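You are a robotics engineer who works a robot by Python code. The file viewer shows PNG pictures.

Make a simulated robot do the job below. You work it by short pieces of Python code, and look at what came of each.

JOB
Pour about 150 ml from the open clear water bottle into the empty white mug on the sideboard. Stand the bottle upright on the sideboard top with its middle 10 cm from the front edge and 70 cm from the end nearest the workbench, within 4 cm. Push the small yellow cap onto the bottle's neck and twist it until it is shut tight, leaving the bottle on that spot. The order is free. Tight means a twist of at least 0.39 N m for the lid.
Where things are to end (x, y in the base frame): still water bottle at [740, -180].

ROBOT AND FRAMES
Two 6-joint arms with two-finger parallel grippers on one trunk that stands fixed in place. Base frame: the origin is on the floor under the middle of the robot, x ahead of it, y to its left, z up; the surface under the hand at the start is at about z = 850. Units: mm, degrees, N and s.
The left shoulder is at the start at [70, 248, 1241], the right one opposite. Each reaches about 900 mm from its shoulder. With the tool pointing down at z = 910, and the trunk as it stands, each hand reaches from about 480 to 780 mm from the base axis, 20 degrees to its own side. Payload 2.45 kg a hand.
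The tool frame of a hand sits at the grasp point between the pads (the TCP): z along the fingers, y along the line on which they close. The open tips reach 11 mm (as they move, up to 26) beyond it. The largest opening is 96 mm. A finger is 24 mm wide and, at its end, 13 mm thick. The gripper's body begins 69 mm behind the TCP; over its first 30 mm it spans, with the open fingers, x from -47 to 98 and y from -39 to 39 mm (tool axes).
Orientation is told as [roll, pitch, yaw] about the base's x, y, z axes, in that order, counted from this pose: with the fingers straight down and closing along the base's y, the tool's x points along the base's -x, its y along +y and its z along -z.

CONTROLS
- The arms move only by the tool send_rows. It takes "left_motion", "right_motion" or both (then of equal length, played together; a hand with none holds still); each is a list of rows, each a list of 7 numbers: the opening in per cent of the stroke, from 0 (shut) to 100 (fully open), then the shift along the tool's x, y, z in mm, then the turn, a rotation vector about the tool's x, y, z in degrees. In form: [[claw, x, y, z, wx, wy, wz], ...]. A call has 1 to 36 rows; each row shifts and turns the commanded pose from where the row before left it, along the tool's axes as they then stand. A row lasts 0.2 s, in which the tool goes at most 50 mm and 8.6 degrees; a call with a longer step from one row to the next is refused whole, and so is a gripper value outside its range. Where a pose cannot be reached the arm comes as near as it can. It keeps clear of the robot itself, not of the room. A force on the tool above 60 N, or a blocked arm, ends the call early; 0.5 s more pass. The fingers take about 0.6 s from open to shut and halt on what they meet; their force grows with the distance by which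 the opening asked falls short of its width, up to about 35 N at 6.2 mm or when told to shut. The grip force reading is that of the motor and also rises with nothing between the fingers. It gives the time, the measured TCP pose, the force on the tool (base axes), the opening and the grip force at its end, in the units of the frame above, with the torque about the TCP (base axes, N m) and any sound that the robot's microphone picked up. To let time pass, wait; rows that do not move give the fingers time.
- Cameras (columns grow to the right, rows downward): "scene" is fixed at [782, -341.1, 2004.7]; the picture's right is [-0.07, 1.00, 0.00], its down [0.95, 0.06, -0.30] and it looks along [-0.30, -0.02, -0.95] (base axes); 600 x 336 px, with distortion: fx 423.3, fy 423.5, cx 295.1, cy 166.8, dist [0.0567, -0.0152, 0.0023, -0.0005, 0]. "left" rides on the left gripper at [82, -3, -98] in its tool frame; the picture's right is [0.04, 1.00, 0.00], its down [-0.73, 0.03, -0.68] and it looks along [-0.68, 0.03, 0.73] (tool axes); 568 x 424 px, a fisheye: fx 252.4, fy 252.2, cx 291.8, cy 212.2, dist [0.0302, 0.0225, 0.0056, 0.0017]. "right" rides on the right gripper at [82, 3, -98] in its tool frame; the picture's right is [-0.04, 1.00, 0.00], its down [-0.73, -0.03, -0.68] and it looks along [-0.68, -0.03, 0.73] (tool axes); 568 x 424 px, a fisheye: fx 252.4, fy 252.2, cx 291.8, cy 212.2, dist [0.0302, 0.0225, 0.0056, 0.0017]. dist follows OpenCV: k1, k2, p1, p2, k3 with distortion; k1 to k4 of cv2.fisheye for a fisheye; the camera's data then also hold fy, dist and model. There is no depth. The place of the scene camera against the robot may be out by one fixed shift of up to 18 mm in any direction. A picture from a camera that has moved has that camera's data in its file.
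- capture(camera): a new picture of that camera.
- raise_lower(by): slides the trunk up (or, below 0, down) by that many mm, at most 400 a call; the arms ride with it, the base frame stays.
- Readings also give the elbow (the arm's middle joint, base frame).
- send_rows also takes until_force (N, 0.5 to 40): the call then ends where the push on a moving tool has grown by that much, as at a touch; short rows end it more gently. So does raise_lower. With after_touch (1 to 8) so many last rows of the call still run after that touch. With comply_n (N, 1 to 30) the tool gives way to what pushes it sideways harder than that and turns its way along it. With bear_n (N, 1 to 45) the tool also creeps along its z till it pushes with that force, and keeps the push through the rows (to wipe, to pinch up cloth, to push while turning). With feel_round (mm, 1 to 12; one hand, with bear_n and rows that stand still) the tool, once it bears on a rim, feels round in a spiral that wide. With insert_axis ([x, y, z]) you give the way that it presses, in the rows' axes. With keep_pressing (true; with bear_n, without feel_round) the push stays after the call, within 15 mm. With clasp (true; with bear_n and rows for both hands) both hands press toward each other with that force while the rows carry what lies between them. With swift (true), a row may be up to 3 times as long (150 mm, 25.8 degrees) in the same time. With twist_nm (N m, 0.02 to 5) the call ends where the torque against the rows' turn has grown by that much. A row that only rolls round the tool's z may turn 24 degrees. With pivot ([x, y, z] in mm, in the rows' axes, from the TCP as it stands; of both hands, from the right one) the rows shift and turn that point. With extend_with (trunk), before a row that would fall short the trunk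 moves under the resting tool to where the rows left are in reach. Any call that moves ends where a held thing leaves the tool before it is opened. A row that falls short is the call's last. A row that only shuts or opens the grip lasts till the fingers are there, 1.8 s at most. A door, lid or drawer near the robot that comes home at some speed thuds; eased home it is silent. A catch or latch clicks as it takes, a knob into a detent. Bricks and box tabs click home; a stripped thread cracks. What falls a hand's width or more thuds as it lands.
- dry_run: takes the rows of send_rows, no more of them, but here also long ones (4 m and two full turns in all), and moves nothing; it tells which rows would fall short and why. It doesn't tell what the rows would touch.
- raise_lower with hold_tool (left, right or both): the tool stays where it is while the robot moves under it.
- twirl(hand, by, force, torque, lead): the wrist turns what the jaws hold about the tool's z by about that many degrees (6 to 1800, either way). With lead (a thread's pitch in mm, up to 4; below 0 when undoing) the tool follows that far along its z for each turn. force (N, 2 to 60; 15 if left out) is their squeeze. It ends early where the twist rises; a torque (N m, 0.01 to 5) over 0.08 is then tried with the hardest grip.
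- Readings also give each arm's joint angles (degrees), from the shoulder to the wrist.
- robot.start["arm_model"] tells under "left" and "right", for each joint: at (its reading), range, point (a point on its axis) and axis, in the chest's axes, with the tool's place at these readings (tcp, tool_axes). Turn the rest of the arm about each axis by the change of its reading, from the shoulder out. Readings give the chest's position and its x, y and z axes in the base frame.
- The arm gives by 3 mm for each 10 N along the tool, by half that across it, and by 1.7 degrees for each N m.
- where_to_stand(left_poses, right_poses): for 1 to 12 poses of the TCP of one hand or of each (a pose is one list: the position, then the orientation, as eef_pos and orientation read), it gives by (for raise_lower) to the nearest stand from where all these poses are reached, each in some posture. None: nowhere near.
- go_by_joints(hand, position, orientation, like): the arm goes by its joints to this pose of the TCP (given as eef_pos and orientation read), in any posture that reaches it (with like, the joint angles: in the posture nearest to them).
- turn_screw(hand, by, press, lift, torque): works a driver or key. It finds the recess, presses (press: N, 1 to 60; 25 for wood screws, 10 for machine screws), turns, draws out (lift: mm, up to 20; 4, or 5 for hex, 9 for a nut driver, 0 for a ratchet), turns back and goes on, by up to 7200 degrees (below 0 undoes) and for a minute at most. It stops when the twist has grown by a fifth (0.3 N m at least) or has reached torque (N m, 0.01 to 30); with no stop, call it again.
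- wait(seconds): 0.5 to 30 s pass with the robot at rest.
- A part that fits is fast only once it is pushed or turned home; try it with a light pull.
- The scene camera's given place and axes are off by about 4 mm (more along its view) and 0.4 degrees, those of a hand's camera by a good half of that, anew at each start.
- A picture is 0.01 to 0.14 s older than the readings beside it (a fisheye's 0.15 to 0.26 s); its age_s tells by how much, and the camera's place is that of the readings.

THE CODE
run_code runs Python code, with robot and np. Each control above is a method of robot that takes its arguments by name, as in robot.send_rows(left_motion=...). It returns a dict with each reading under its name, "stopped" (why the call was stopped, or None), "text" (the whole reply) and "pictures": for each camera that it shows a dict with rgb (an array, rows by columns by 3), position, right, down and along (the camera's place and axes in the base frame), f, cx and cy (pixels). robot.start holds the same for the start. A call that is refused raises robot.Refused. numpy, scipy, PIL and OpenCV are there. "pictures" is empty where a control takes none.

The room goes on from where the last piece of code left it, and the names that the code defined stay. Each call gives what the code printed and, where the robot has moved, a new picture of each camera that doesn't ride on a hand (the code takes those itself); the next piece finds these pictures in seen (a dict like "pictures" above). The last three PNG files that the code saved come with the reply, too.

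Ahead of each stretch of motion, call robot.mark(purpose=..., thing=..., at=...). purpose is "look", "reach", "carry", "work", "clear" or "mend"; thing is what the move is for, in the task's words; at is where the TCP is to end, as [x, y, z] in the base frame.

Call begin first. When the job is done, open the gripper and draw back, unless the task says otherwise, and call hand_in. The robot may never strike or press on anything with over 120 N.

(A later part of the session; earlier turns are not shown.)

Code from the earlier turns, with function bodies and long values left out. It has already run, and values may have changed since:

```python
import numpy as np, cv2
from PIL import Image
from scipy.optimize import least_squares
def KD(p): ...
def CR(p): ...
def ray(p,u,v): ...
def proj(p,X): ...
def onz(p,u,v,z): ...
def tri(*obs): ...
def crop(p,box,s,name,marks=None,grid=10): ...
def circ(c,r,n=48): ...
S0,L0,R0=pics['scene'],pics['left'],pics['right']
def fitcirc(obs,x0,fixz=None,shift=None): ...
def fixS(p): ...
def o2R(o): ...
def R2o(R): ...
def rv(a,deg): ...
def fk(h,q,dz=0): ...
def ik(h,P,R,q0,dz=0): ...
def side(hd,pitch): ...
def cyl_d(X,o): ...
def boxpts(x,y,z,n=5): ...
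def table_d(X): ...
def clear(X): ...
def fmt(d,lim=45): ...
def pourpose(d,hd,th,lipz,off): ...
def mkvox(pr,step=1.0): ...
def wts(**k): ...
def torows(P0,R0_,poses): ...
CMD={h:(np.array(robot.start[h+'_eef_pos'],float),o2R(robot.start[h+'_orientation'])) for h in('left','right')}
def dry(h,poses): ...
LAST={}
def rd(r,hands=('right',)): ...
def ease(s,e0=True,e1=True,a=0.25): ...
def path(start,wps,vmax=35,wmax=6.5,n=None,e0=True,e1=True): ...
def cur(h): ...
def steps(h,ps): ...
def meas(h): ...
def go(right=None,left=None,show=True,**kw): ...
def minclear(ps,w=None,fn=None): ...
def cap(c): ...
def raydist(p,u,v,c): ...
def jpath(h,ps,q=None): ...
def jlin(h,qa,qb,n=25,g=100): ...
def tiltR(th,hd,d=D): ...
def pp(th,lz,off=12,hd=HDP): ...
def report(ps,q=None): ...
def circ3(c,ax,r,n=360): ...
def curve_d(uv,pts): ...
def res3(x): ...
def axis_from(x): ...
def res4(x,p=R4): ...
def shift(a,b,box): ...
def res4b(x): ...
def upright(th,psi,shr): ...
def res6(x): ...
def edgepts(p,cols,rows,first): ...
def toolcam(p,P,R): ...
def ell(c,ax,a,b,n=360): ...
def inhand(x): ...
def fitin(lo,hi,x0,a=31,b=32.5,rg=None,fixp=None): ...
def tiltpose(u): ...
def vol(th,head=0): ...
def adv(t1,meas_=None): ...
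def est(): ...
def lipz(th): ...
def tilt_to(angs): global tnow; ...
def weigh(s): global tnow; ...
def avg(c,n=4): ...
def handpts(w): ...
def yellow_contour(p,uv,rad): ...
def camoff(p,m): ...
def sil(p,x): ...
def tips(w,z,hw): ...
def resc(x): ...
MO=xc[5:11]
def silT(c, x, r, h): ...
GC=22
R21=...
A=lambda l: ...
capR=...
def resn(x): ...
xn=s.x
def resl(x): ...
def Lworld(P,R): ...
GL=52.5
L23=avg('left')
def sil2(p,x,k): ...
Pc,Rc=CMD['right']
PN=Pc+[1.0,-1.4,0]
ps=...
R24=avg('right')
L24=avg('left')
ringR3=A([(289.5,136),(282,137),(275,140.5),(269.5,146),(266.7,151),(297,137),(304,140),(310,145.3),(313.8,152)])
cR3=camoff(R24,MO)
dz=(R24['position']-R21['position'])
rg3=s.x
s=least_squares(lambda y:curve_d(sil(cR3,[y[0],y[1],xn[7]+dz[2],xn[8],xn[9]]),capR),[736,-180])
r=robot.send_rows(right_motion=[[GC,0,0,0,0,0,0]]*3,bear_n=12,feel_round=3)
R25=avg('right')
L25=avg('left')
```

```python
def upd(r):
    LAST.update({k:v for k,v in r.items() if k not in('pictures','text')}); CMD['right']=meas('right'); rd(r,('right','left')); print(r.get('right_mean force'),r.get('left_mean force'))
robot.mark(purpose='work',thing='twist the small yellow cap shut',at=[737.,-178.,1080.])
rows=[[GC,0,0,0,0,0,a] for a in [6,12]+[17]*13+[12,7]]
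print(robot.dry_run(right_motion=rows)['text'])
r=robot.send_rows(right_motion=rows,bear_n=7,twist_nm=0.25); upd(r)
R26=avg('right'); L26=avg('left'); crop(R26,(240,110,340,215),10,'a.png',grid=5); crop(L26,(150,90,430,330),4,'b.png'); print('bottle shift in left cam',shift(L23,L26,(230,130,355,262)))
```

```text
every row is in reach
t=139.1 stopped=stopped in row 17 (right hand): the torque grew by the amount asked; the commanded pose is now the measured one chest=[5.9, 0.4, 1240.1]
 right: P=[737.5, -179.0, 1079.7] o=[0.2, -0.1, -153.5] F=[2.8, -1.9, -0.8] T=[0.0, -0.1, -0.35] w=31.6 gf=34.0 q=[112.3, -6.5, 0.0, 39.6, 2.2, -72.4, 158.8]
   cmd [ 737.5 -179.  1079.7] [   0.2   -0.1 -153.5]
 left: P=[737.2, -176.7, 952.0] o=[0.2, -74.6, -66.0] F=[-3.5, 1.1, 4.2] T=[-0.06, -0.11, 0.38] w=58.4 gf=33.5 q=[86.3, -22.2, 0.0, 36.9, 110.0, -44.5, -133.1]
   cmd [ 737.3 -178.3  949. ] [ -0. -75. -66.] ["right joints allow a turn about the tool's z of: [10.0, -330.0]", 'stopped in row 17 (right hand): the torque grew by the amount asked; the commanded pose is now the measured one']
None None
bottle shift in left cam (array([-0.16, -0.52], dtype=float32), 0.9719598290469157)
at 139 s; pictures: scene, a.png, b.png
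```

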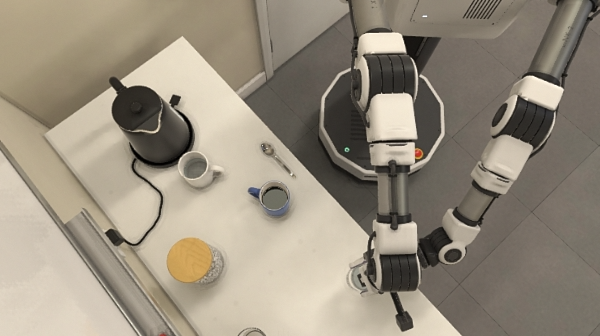

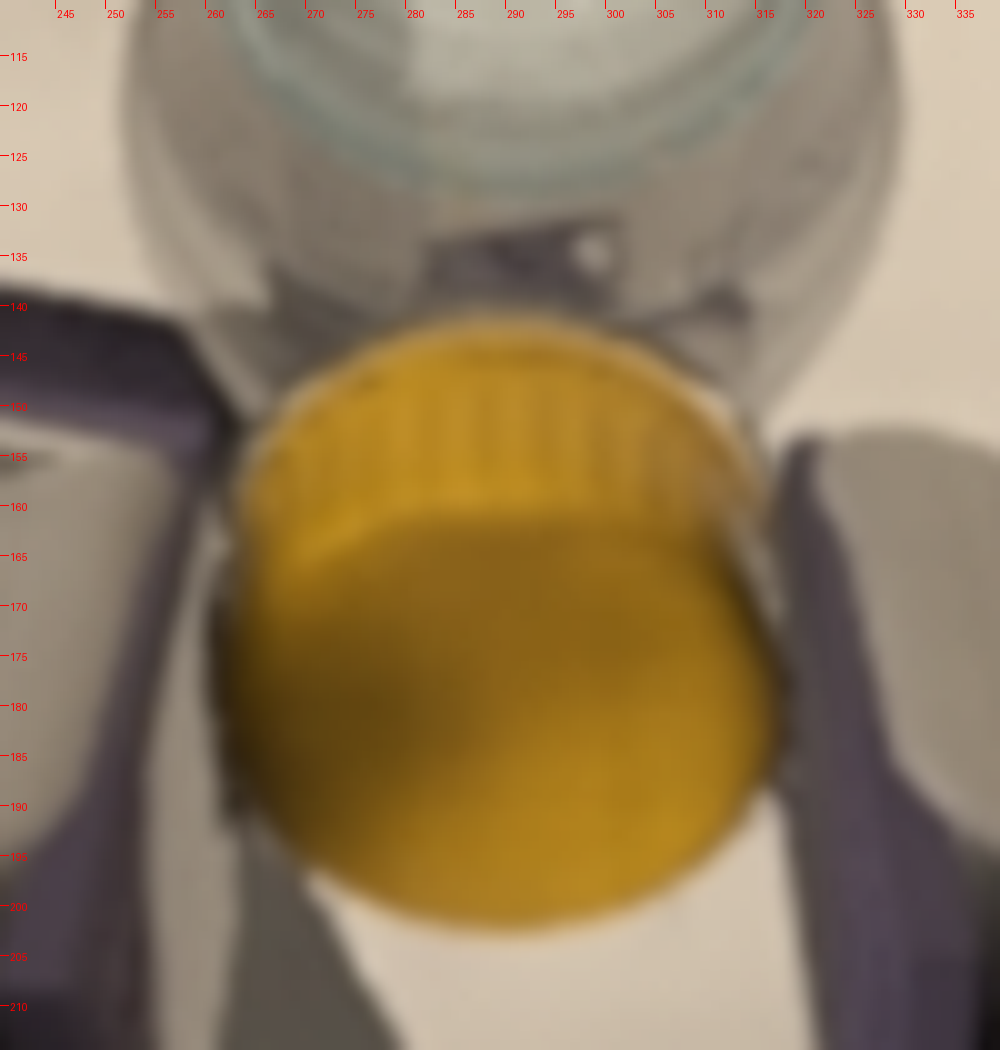

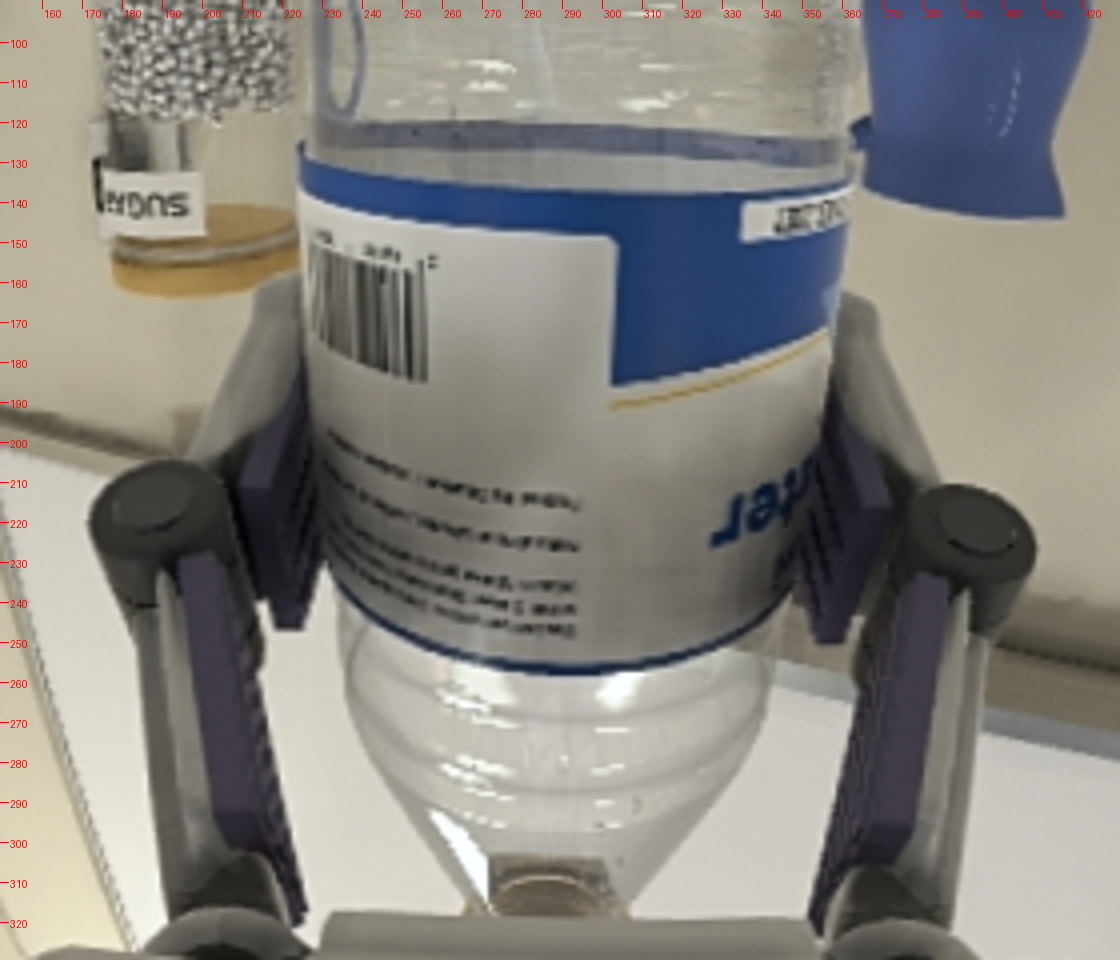

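```python
tot=0
for k in range(5):
    a=4 if k==0 else 2
    if LAST['right_joint angles'][6]+a>170.5: print('wrist at its end'); break
    r=robot.send_rows(right_motion=[[GC,0,0,0,0,0,a/2]]*2); tot+=a
    LAST.update({k_:v for k_,v in r.items() if k_ not in('pictures','text')})
    tz=(r['right_ft_torque'][2]-r['left_ft_torque'][2])/2
    print(tot,r['t'],r['stopped'],r['right_orientation'],r['right_ft_torque'],r['left_ft_torque'],r['right_contact_force'],r['right_joint angles'][6],[l for l in r['text'].split('\n') if not l.startswith(('left_','right_','t:','chest','trunk'))])
    if tz>=0.5 or r['stopped']: break
CMD['right']=(CMD['right'][0],CMD['right'][1]@rv([0,0,1],tot))
R27=avg('right'); L27=avg('left'); print('bottle shift in left cam',shift(L26,L27,(230,130,355,262)),'cap in hand',shift(R26,R27,(270,146,310,160)))
crop(R27,(240,110,340,215),10,'a.png',grid=5)
```

```text
4 139.8 None [0.1, -0.3, -155.9] [0.0, 0.06, 0.41] [0.06, -0.02, -0.4] [-2.6, -0.7, 3.2] 161.3 ["right joints allow a turn about the tool's z of: [10.0, -330.0]"]
6 140.4 None [0.2, -0.2, -157.9] [-0.06, 0.12, 0.44] [-0.03, 0.01, -0.52] [-2.7, 0.1, 1.3] 163.2 ["right joints allow a turn about the tool's z of: [0.0, -330.0]"]
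8 141.3 None [0.2, -0.1, -160.1] [-0.02, 0.06, 0.52] [-0.03, -0.09, -0.56] [-0.3, -2.0, 0.5] 165.3 ["right joints allow a turn about the tool's z of: [0.0, -330.0]"]
bottle shift in left cam (array([ 0.05, -0.04], dtype=float32), 0.9973775573944956) cap in hand (array([-0.04,  0.02], dtype=float32), 0.9698052228405349)
at 141 s; pictures: scene, a.png
```

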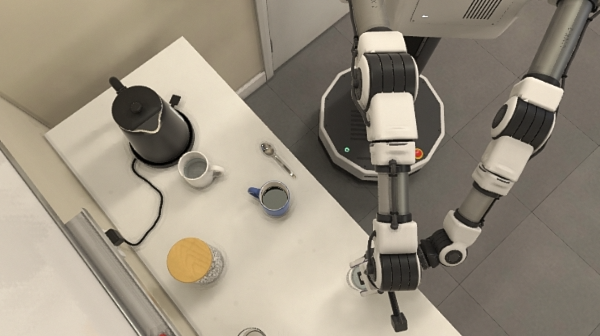

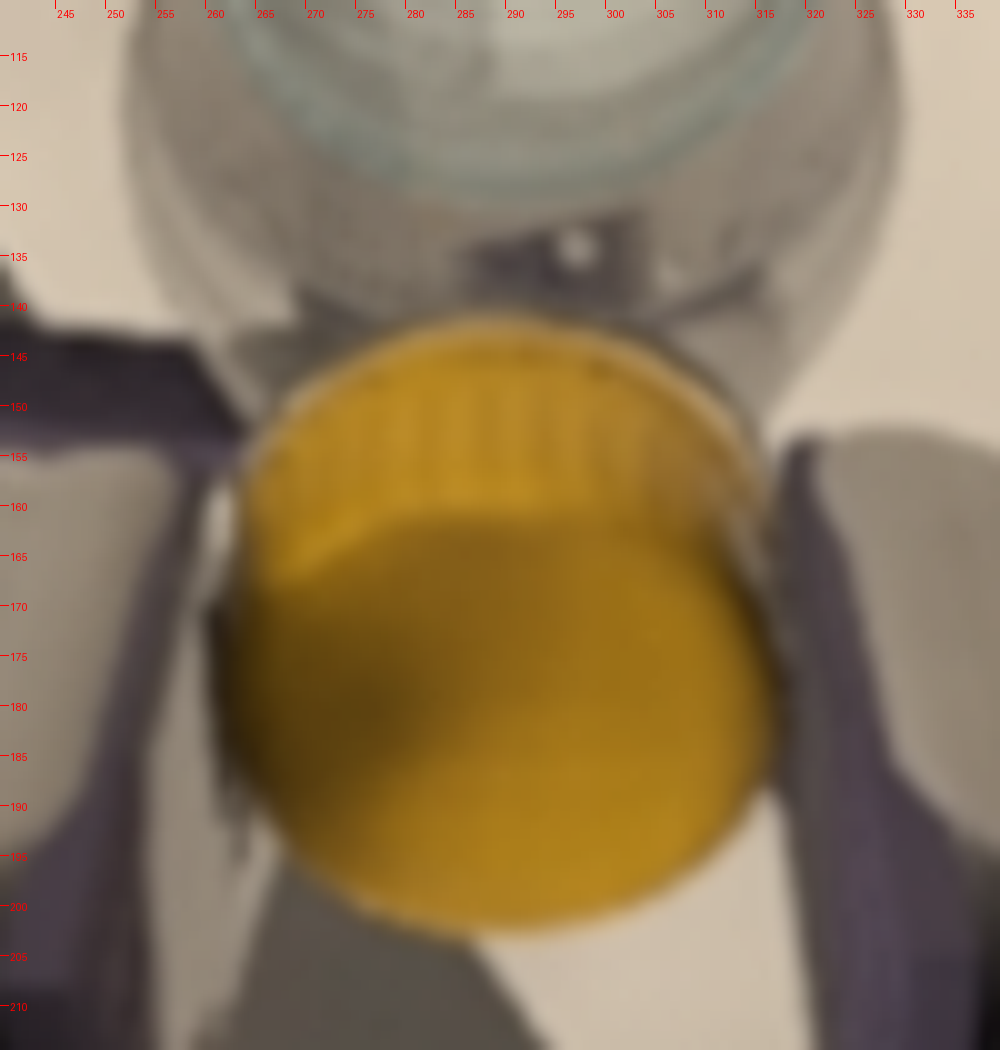

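```python
Pc,Rc=CMD['right']; Pl,Rl=CMD['left']
Rend=rv([0,0,1],25)@Rc
pr=[(40,Pc,Rc),(55,Pc,Rc),(65,Pc+[0,0,1],Rc)]+path((65,Pc+[0,0,1],Rc),[(80,Pc+[-3,-2,35],Rc),(100,np.array([655,-245,1160.]),Rend)],n=12)
pl=[(GL,Pl,Rl)]*4+[(70,Pl,Rl),(85,Pl,Rl),(100,Pl,Rl)]+path((100,Pl,Rl),[(100,Pl-Rl[:,2]*115,Rl)],n=8)
t=robot.dry_run(right_motion=torows(*CMD['right'],pr),left_motion=torows(*CMD['left'],pl))['text']; print(t,steps('right',pr),steps('left',pl))
if t=='every row is in reach':
    robot.mark(purpose='clear',thing='capped water bottle',at=[655.,-245.,1160.])
    go(right=pr,left=pl)
    rd(robot.wait(seconds=1),('right','left'))
    L28=avg('left'); R28=avg('right'); S28=avg('scene')
    crop(L28,(255,195,325,270),14,'a.png',grid=5); Image.fromarray(L28['rgb']).resize((1420,1060),Image.LANCZOS).save('b.png'); Image.fromarray(S28['rgb']).resize((1500,840),Image.LANCZOS).save('c.png')
```

```text
every row is in reach (15, np.float64(18.2), np.float64(3.9)) (15, np.float64(16.9), np.float64(0.0))
t=146.0 stopped=None chest=[6.3, 0.3, 1240.2]
 right: P=[656.0, -246.1, 1160.1] o=[0.1, 0.2, -136.0] F=[-0.3, 0.2, -0.1] T=[-0.02, 0.03, 0.01] w=93.1 gf=0.1 q=[135.1, -0.5, 0.0, 72.2, 0.3, -62.4, 136.3]
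   cmd [ 655. -245. 1160.] [   0.2   -0.1 -136.5]
 left: P=[692.8, -76.1, 981.7] o=[-0.8, -74.3, -65.7] F=[0.8, -0.8, 0.0] T=[0.03, -0.02, -0.01] w=95.5 gf=0.1 q=[103.3, -16.4, 0.0, 72.6, 119.0, -60.2, -150.9]
   cmd [692.1 -76.8 978.8] [  0. -75. -66.] ["left joints allow a turn about the tool's z of: [20.0, -320.0]", "right joints allow a turn about the tool's z of: [30.0, -300.0]"]
t=147.0 stopped=None chest=[6.2, 0.3, 1240.2]
 right: P=[656.2, -245.9, 1160.2] o=[0.1, 0.2, -136.0] F=[-0.6, 0.0, 0.0] T=[-0.01, 0.01, 0.0] w=93.1 gf=0.0 q=[135.0, -0.5, 0.0, 72.1, 0.3, -62.4, 136.3]
   cmd [ 655. -245. 1160.] [   0.2   -0.1 -136.5]
 left: P=[693.3, -75.8, 981.6] o=[-0.8, -74.3, -65.7] F=[1.1, 0.6, 0.4] T=[-0.04, 0.03, -0.01] w=95.5 gf=0.1 q=[103.2, -16.4, 0.0, 72.5, 118.9, -60.1, -150.8]
   cmd [692.1 -76.8 978.8] [  0. -75. -66.]
at 147 s; pictures: scene, a.png, b.png, c.png
```

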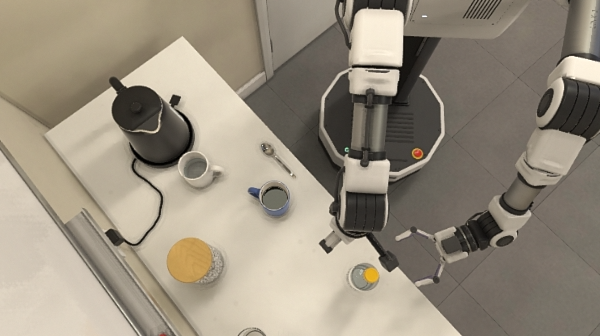

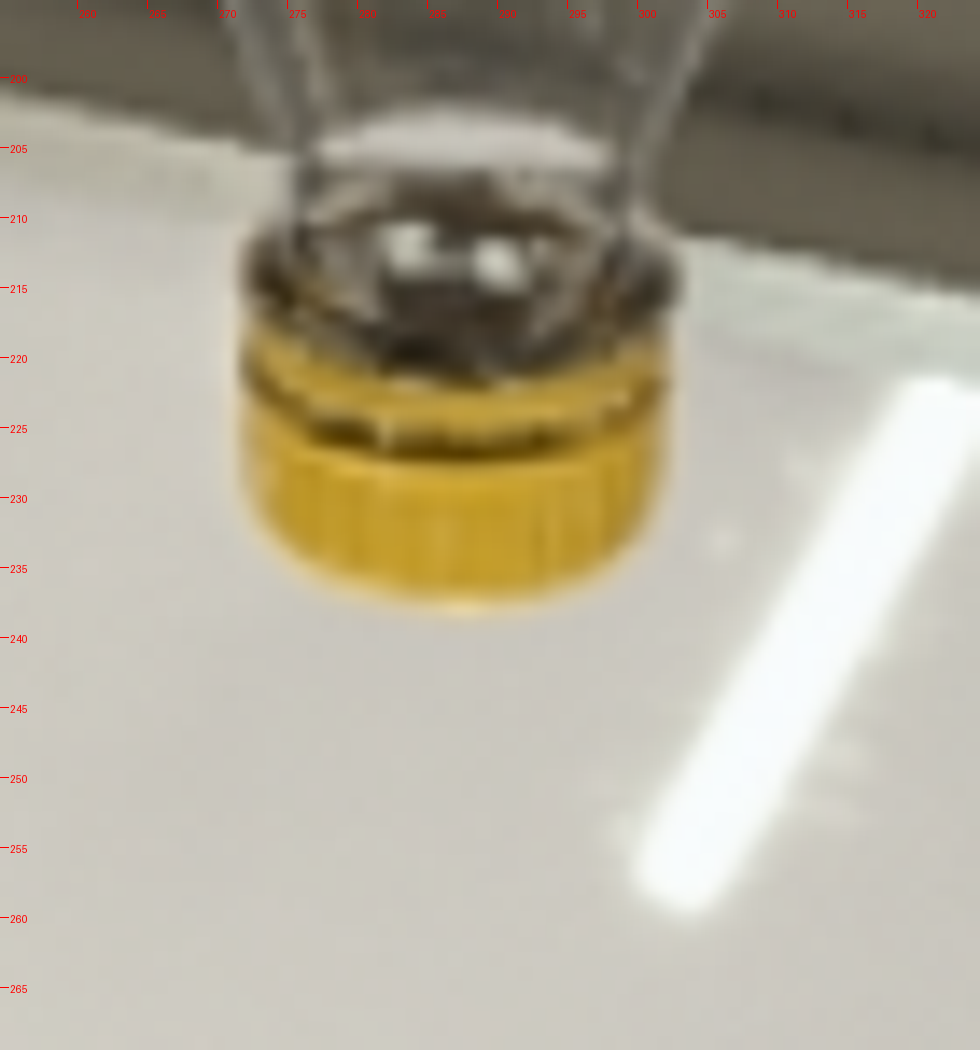

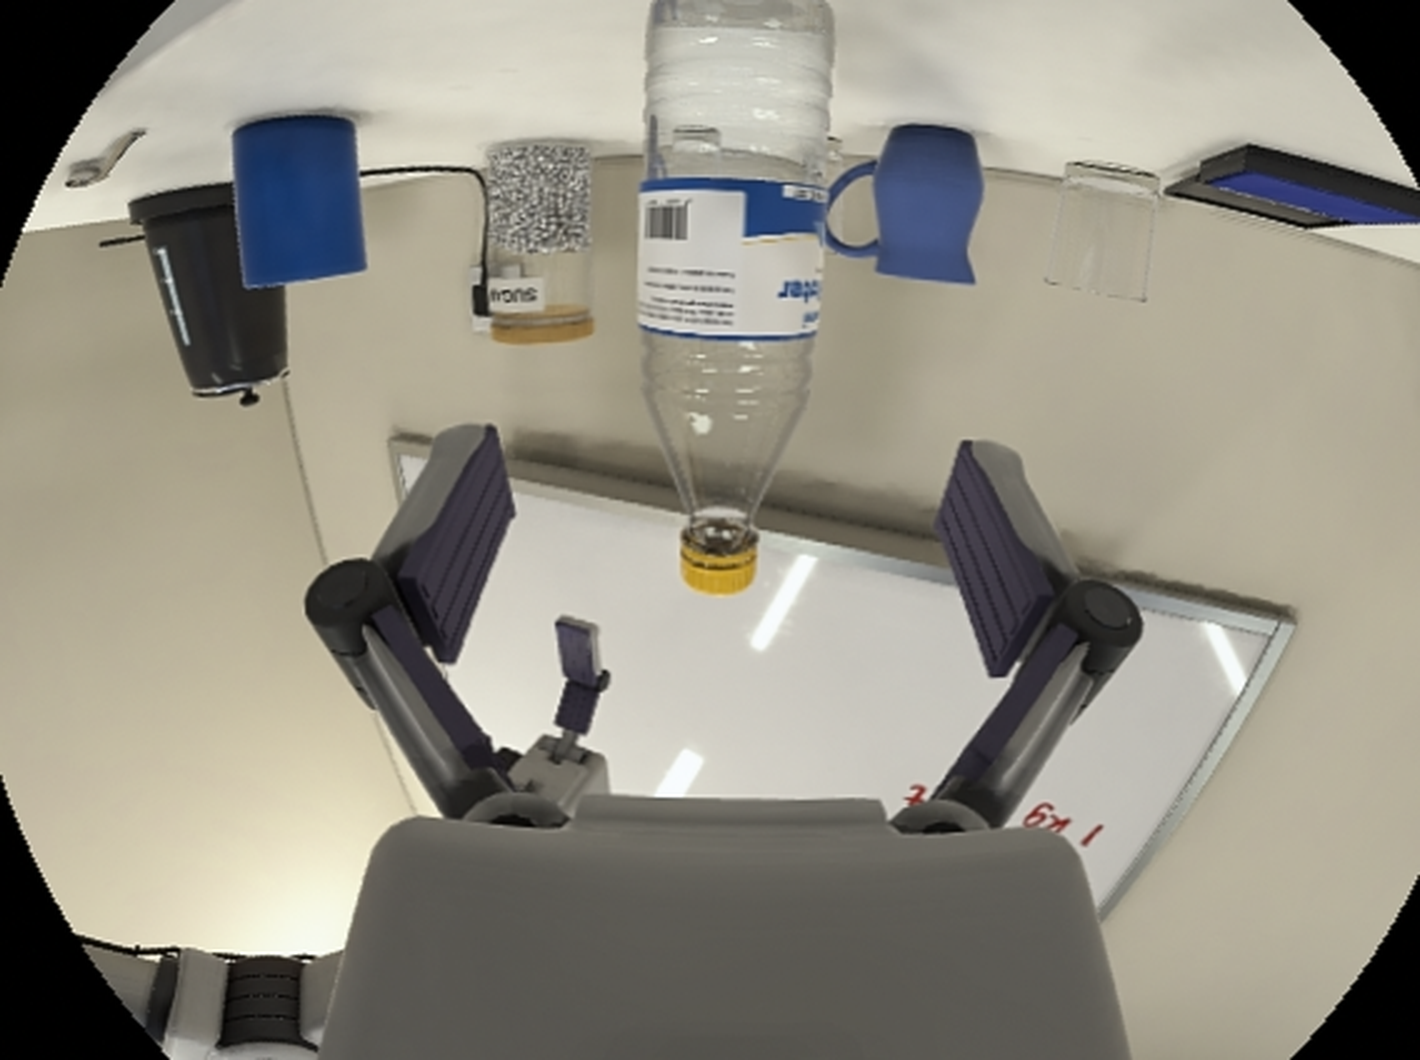

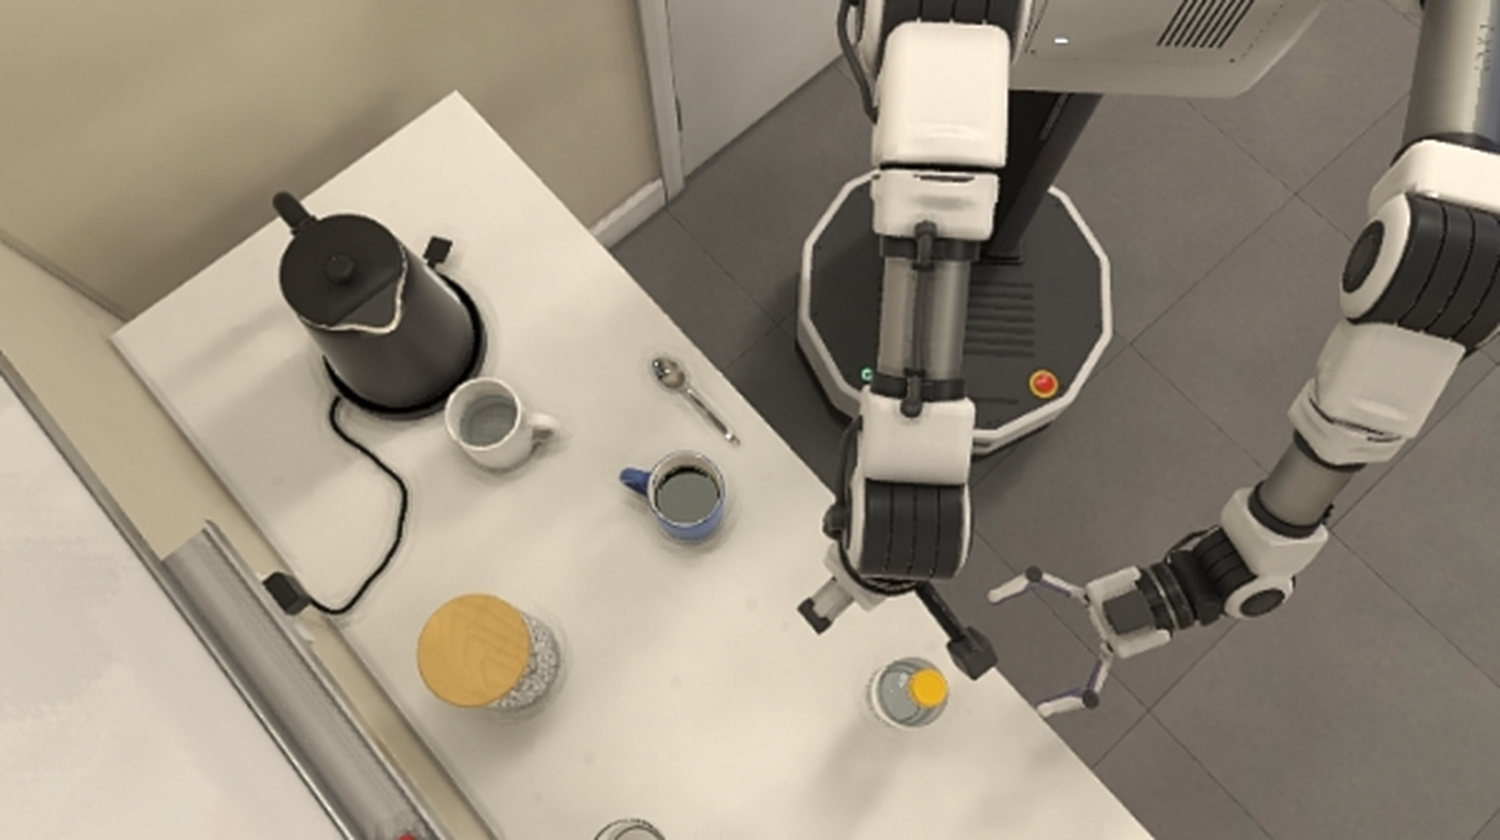

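```python
ct=yellow_contour(S28,(371,275),13); c=ct.mean(0); print('cap top',onz(S28,*c,1061)+[1.25,-1.6,0])
d=np.abs(S28['rgb'].astype(int)-S0['rgb'].astype(int)).max(2)
Image.fromarray(np.clip(d*6,0,255).astype(np.uint8)).resize((1500,840),Image.NEAREST).save('a.png')
crop(S28,(160,135,290,260),8,'b.png')
```

```text
cap top [ 736.79 -181.73 1061.  ]
at 147 s; pictures: a.png, b.png
```

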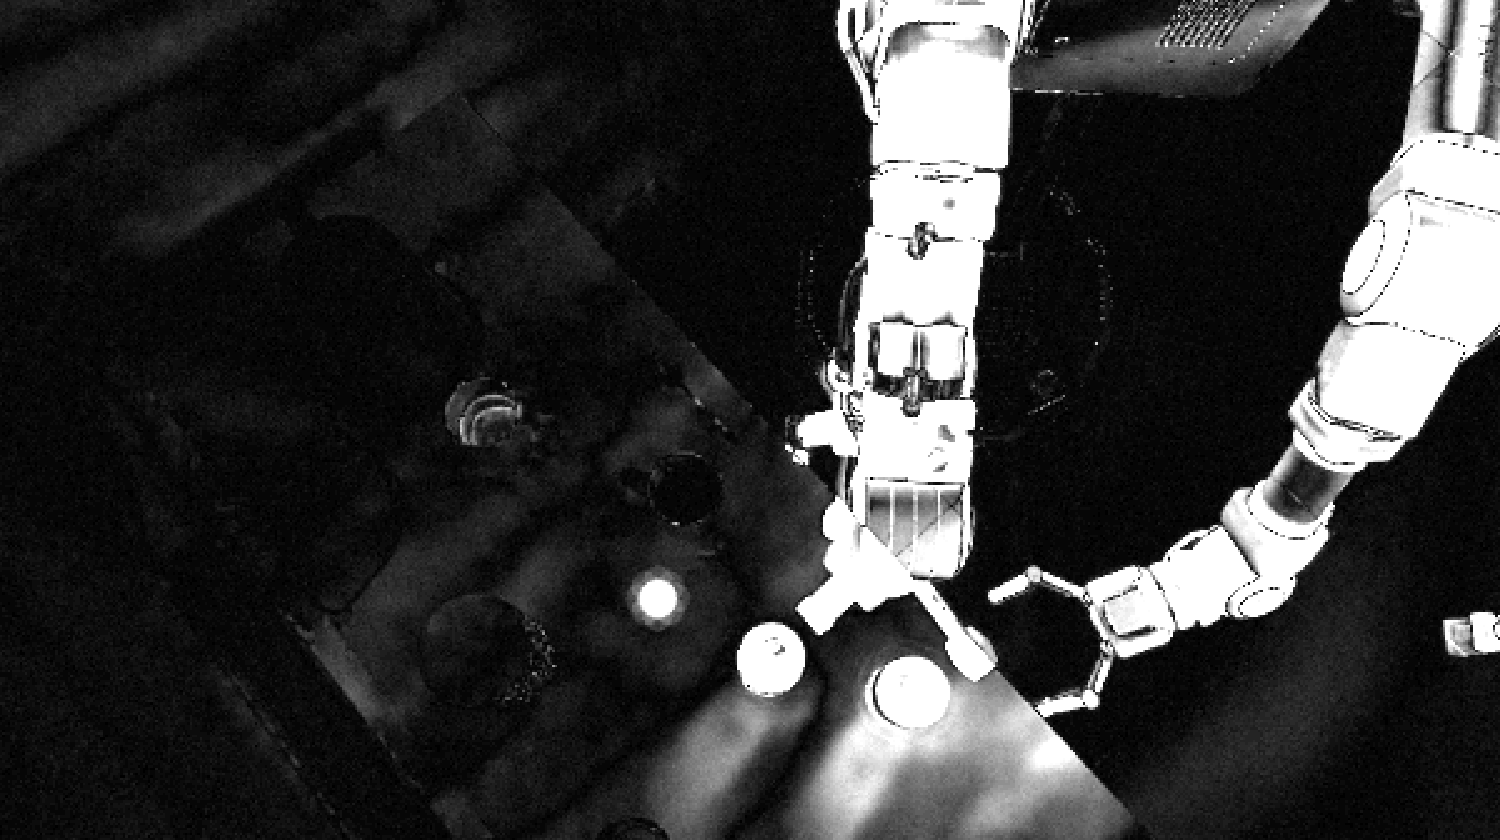

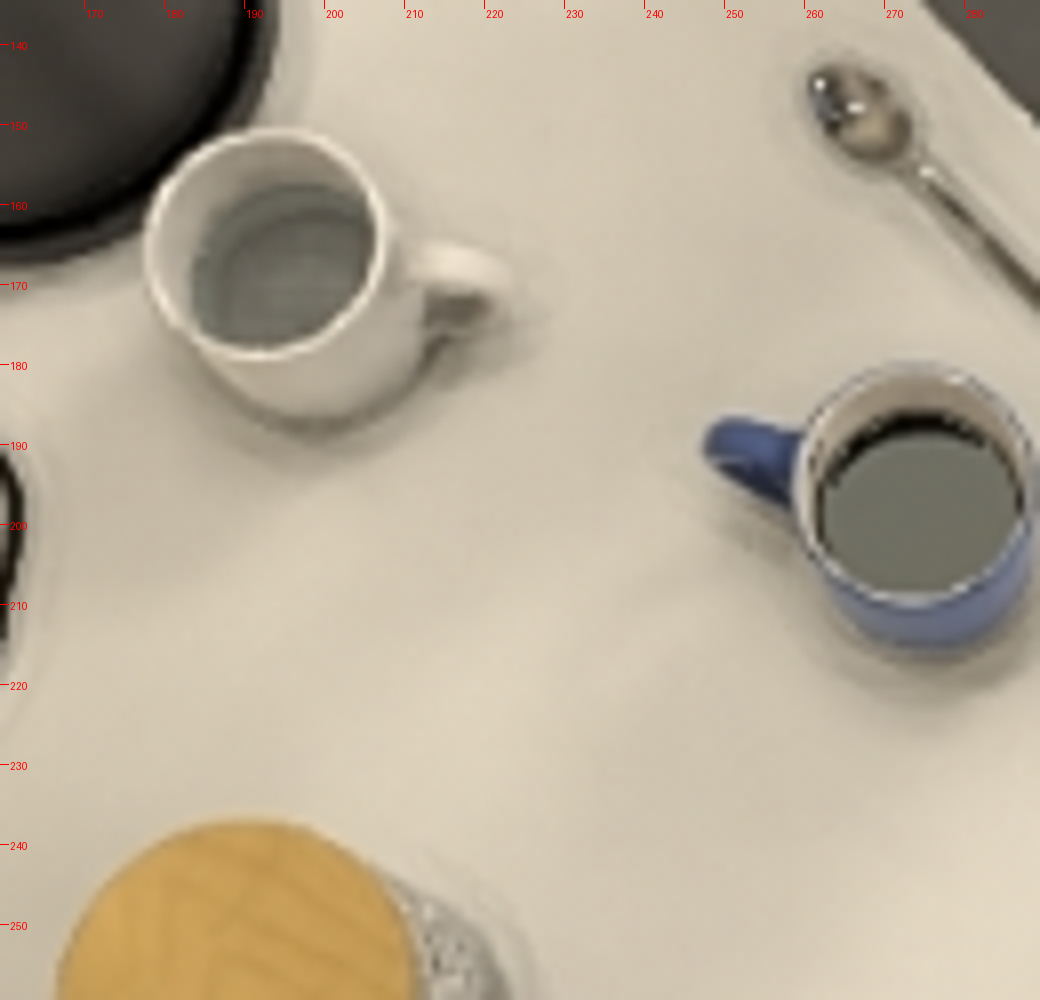

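Request:
hand_in()

```text
Handed in.
```

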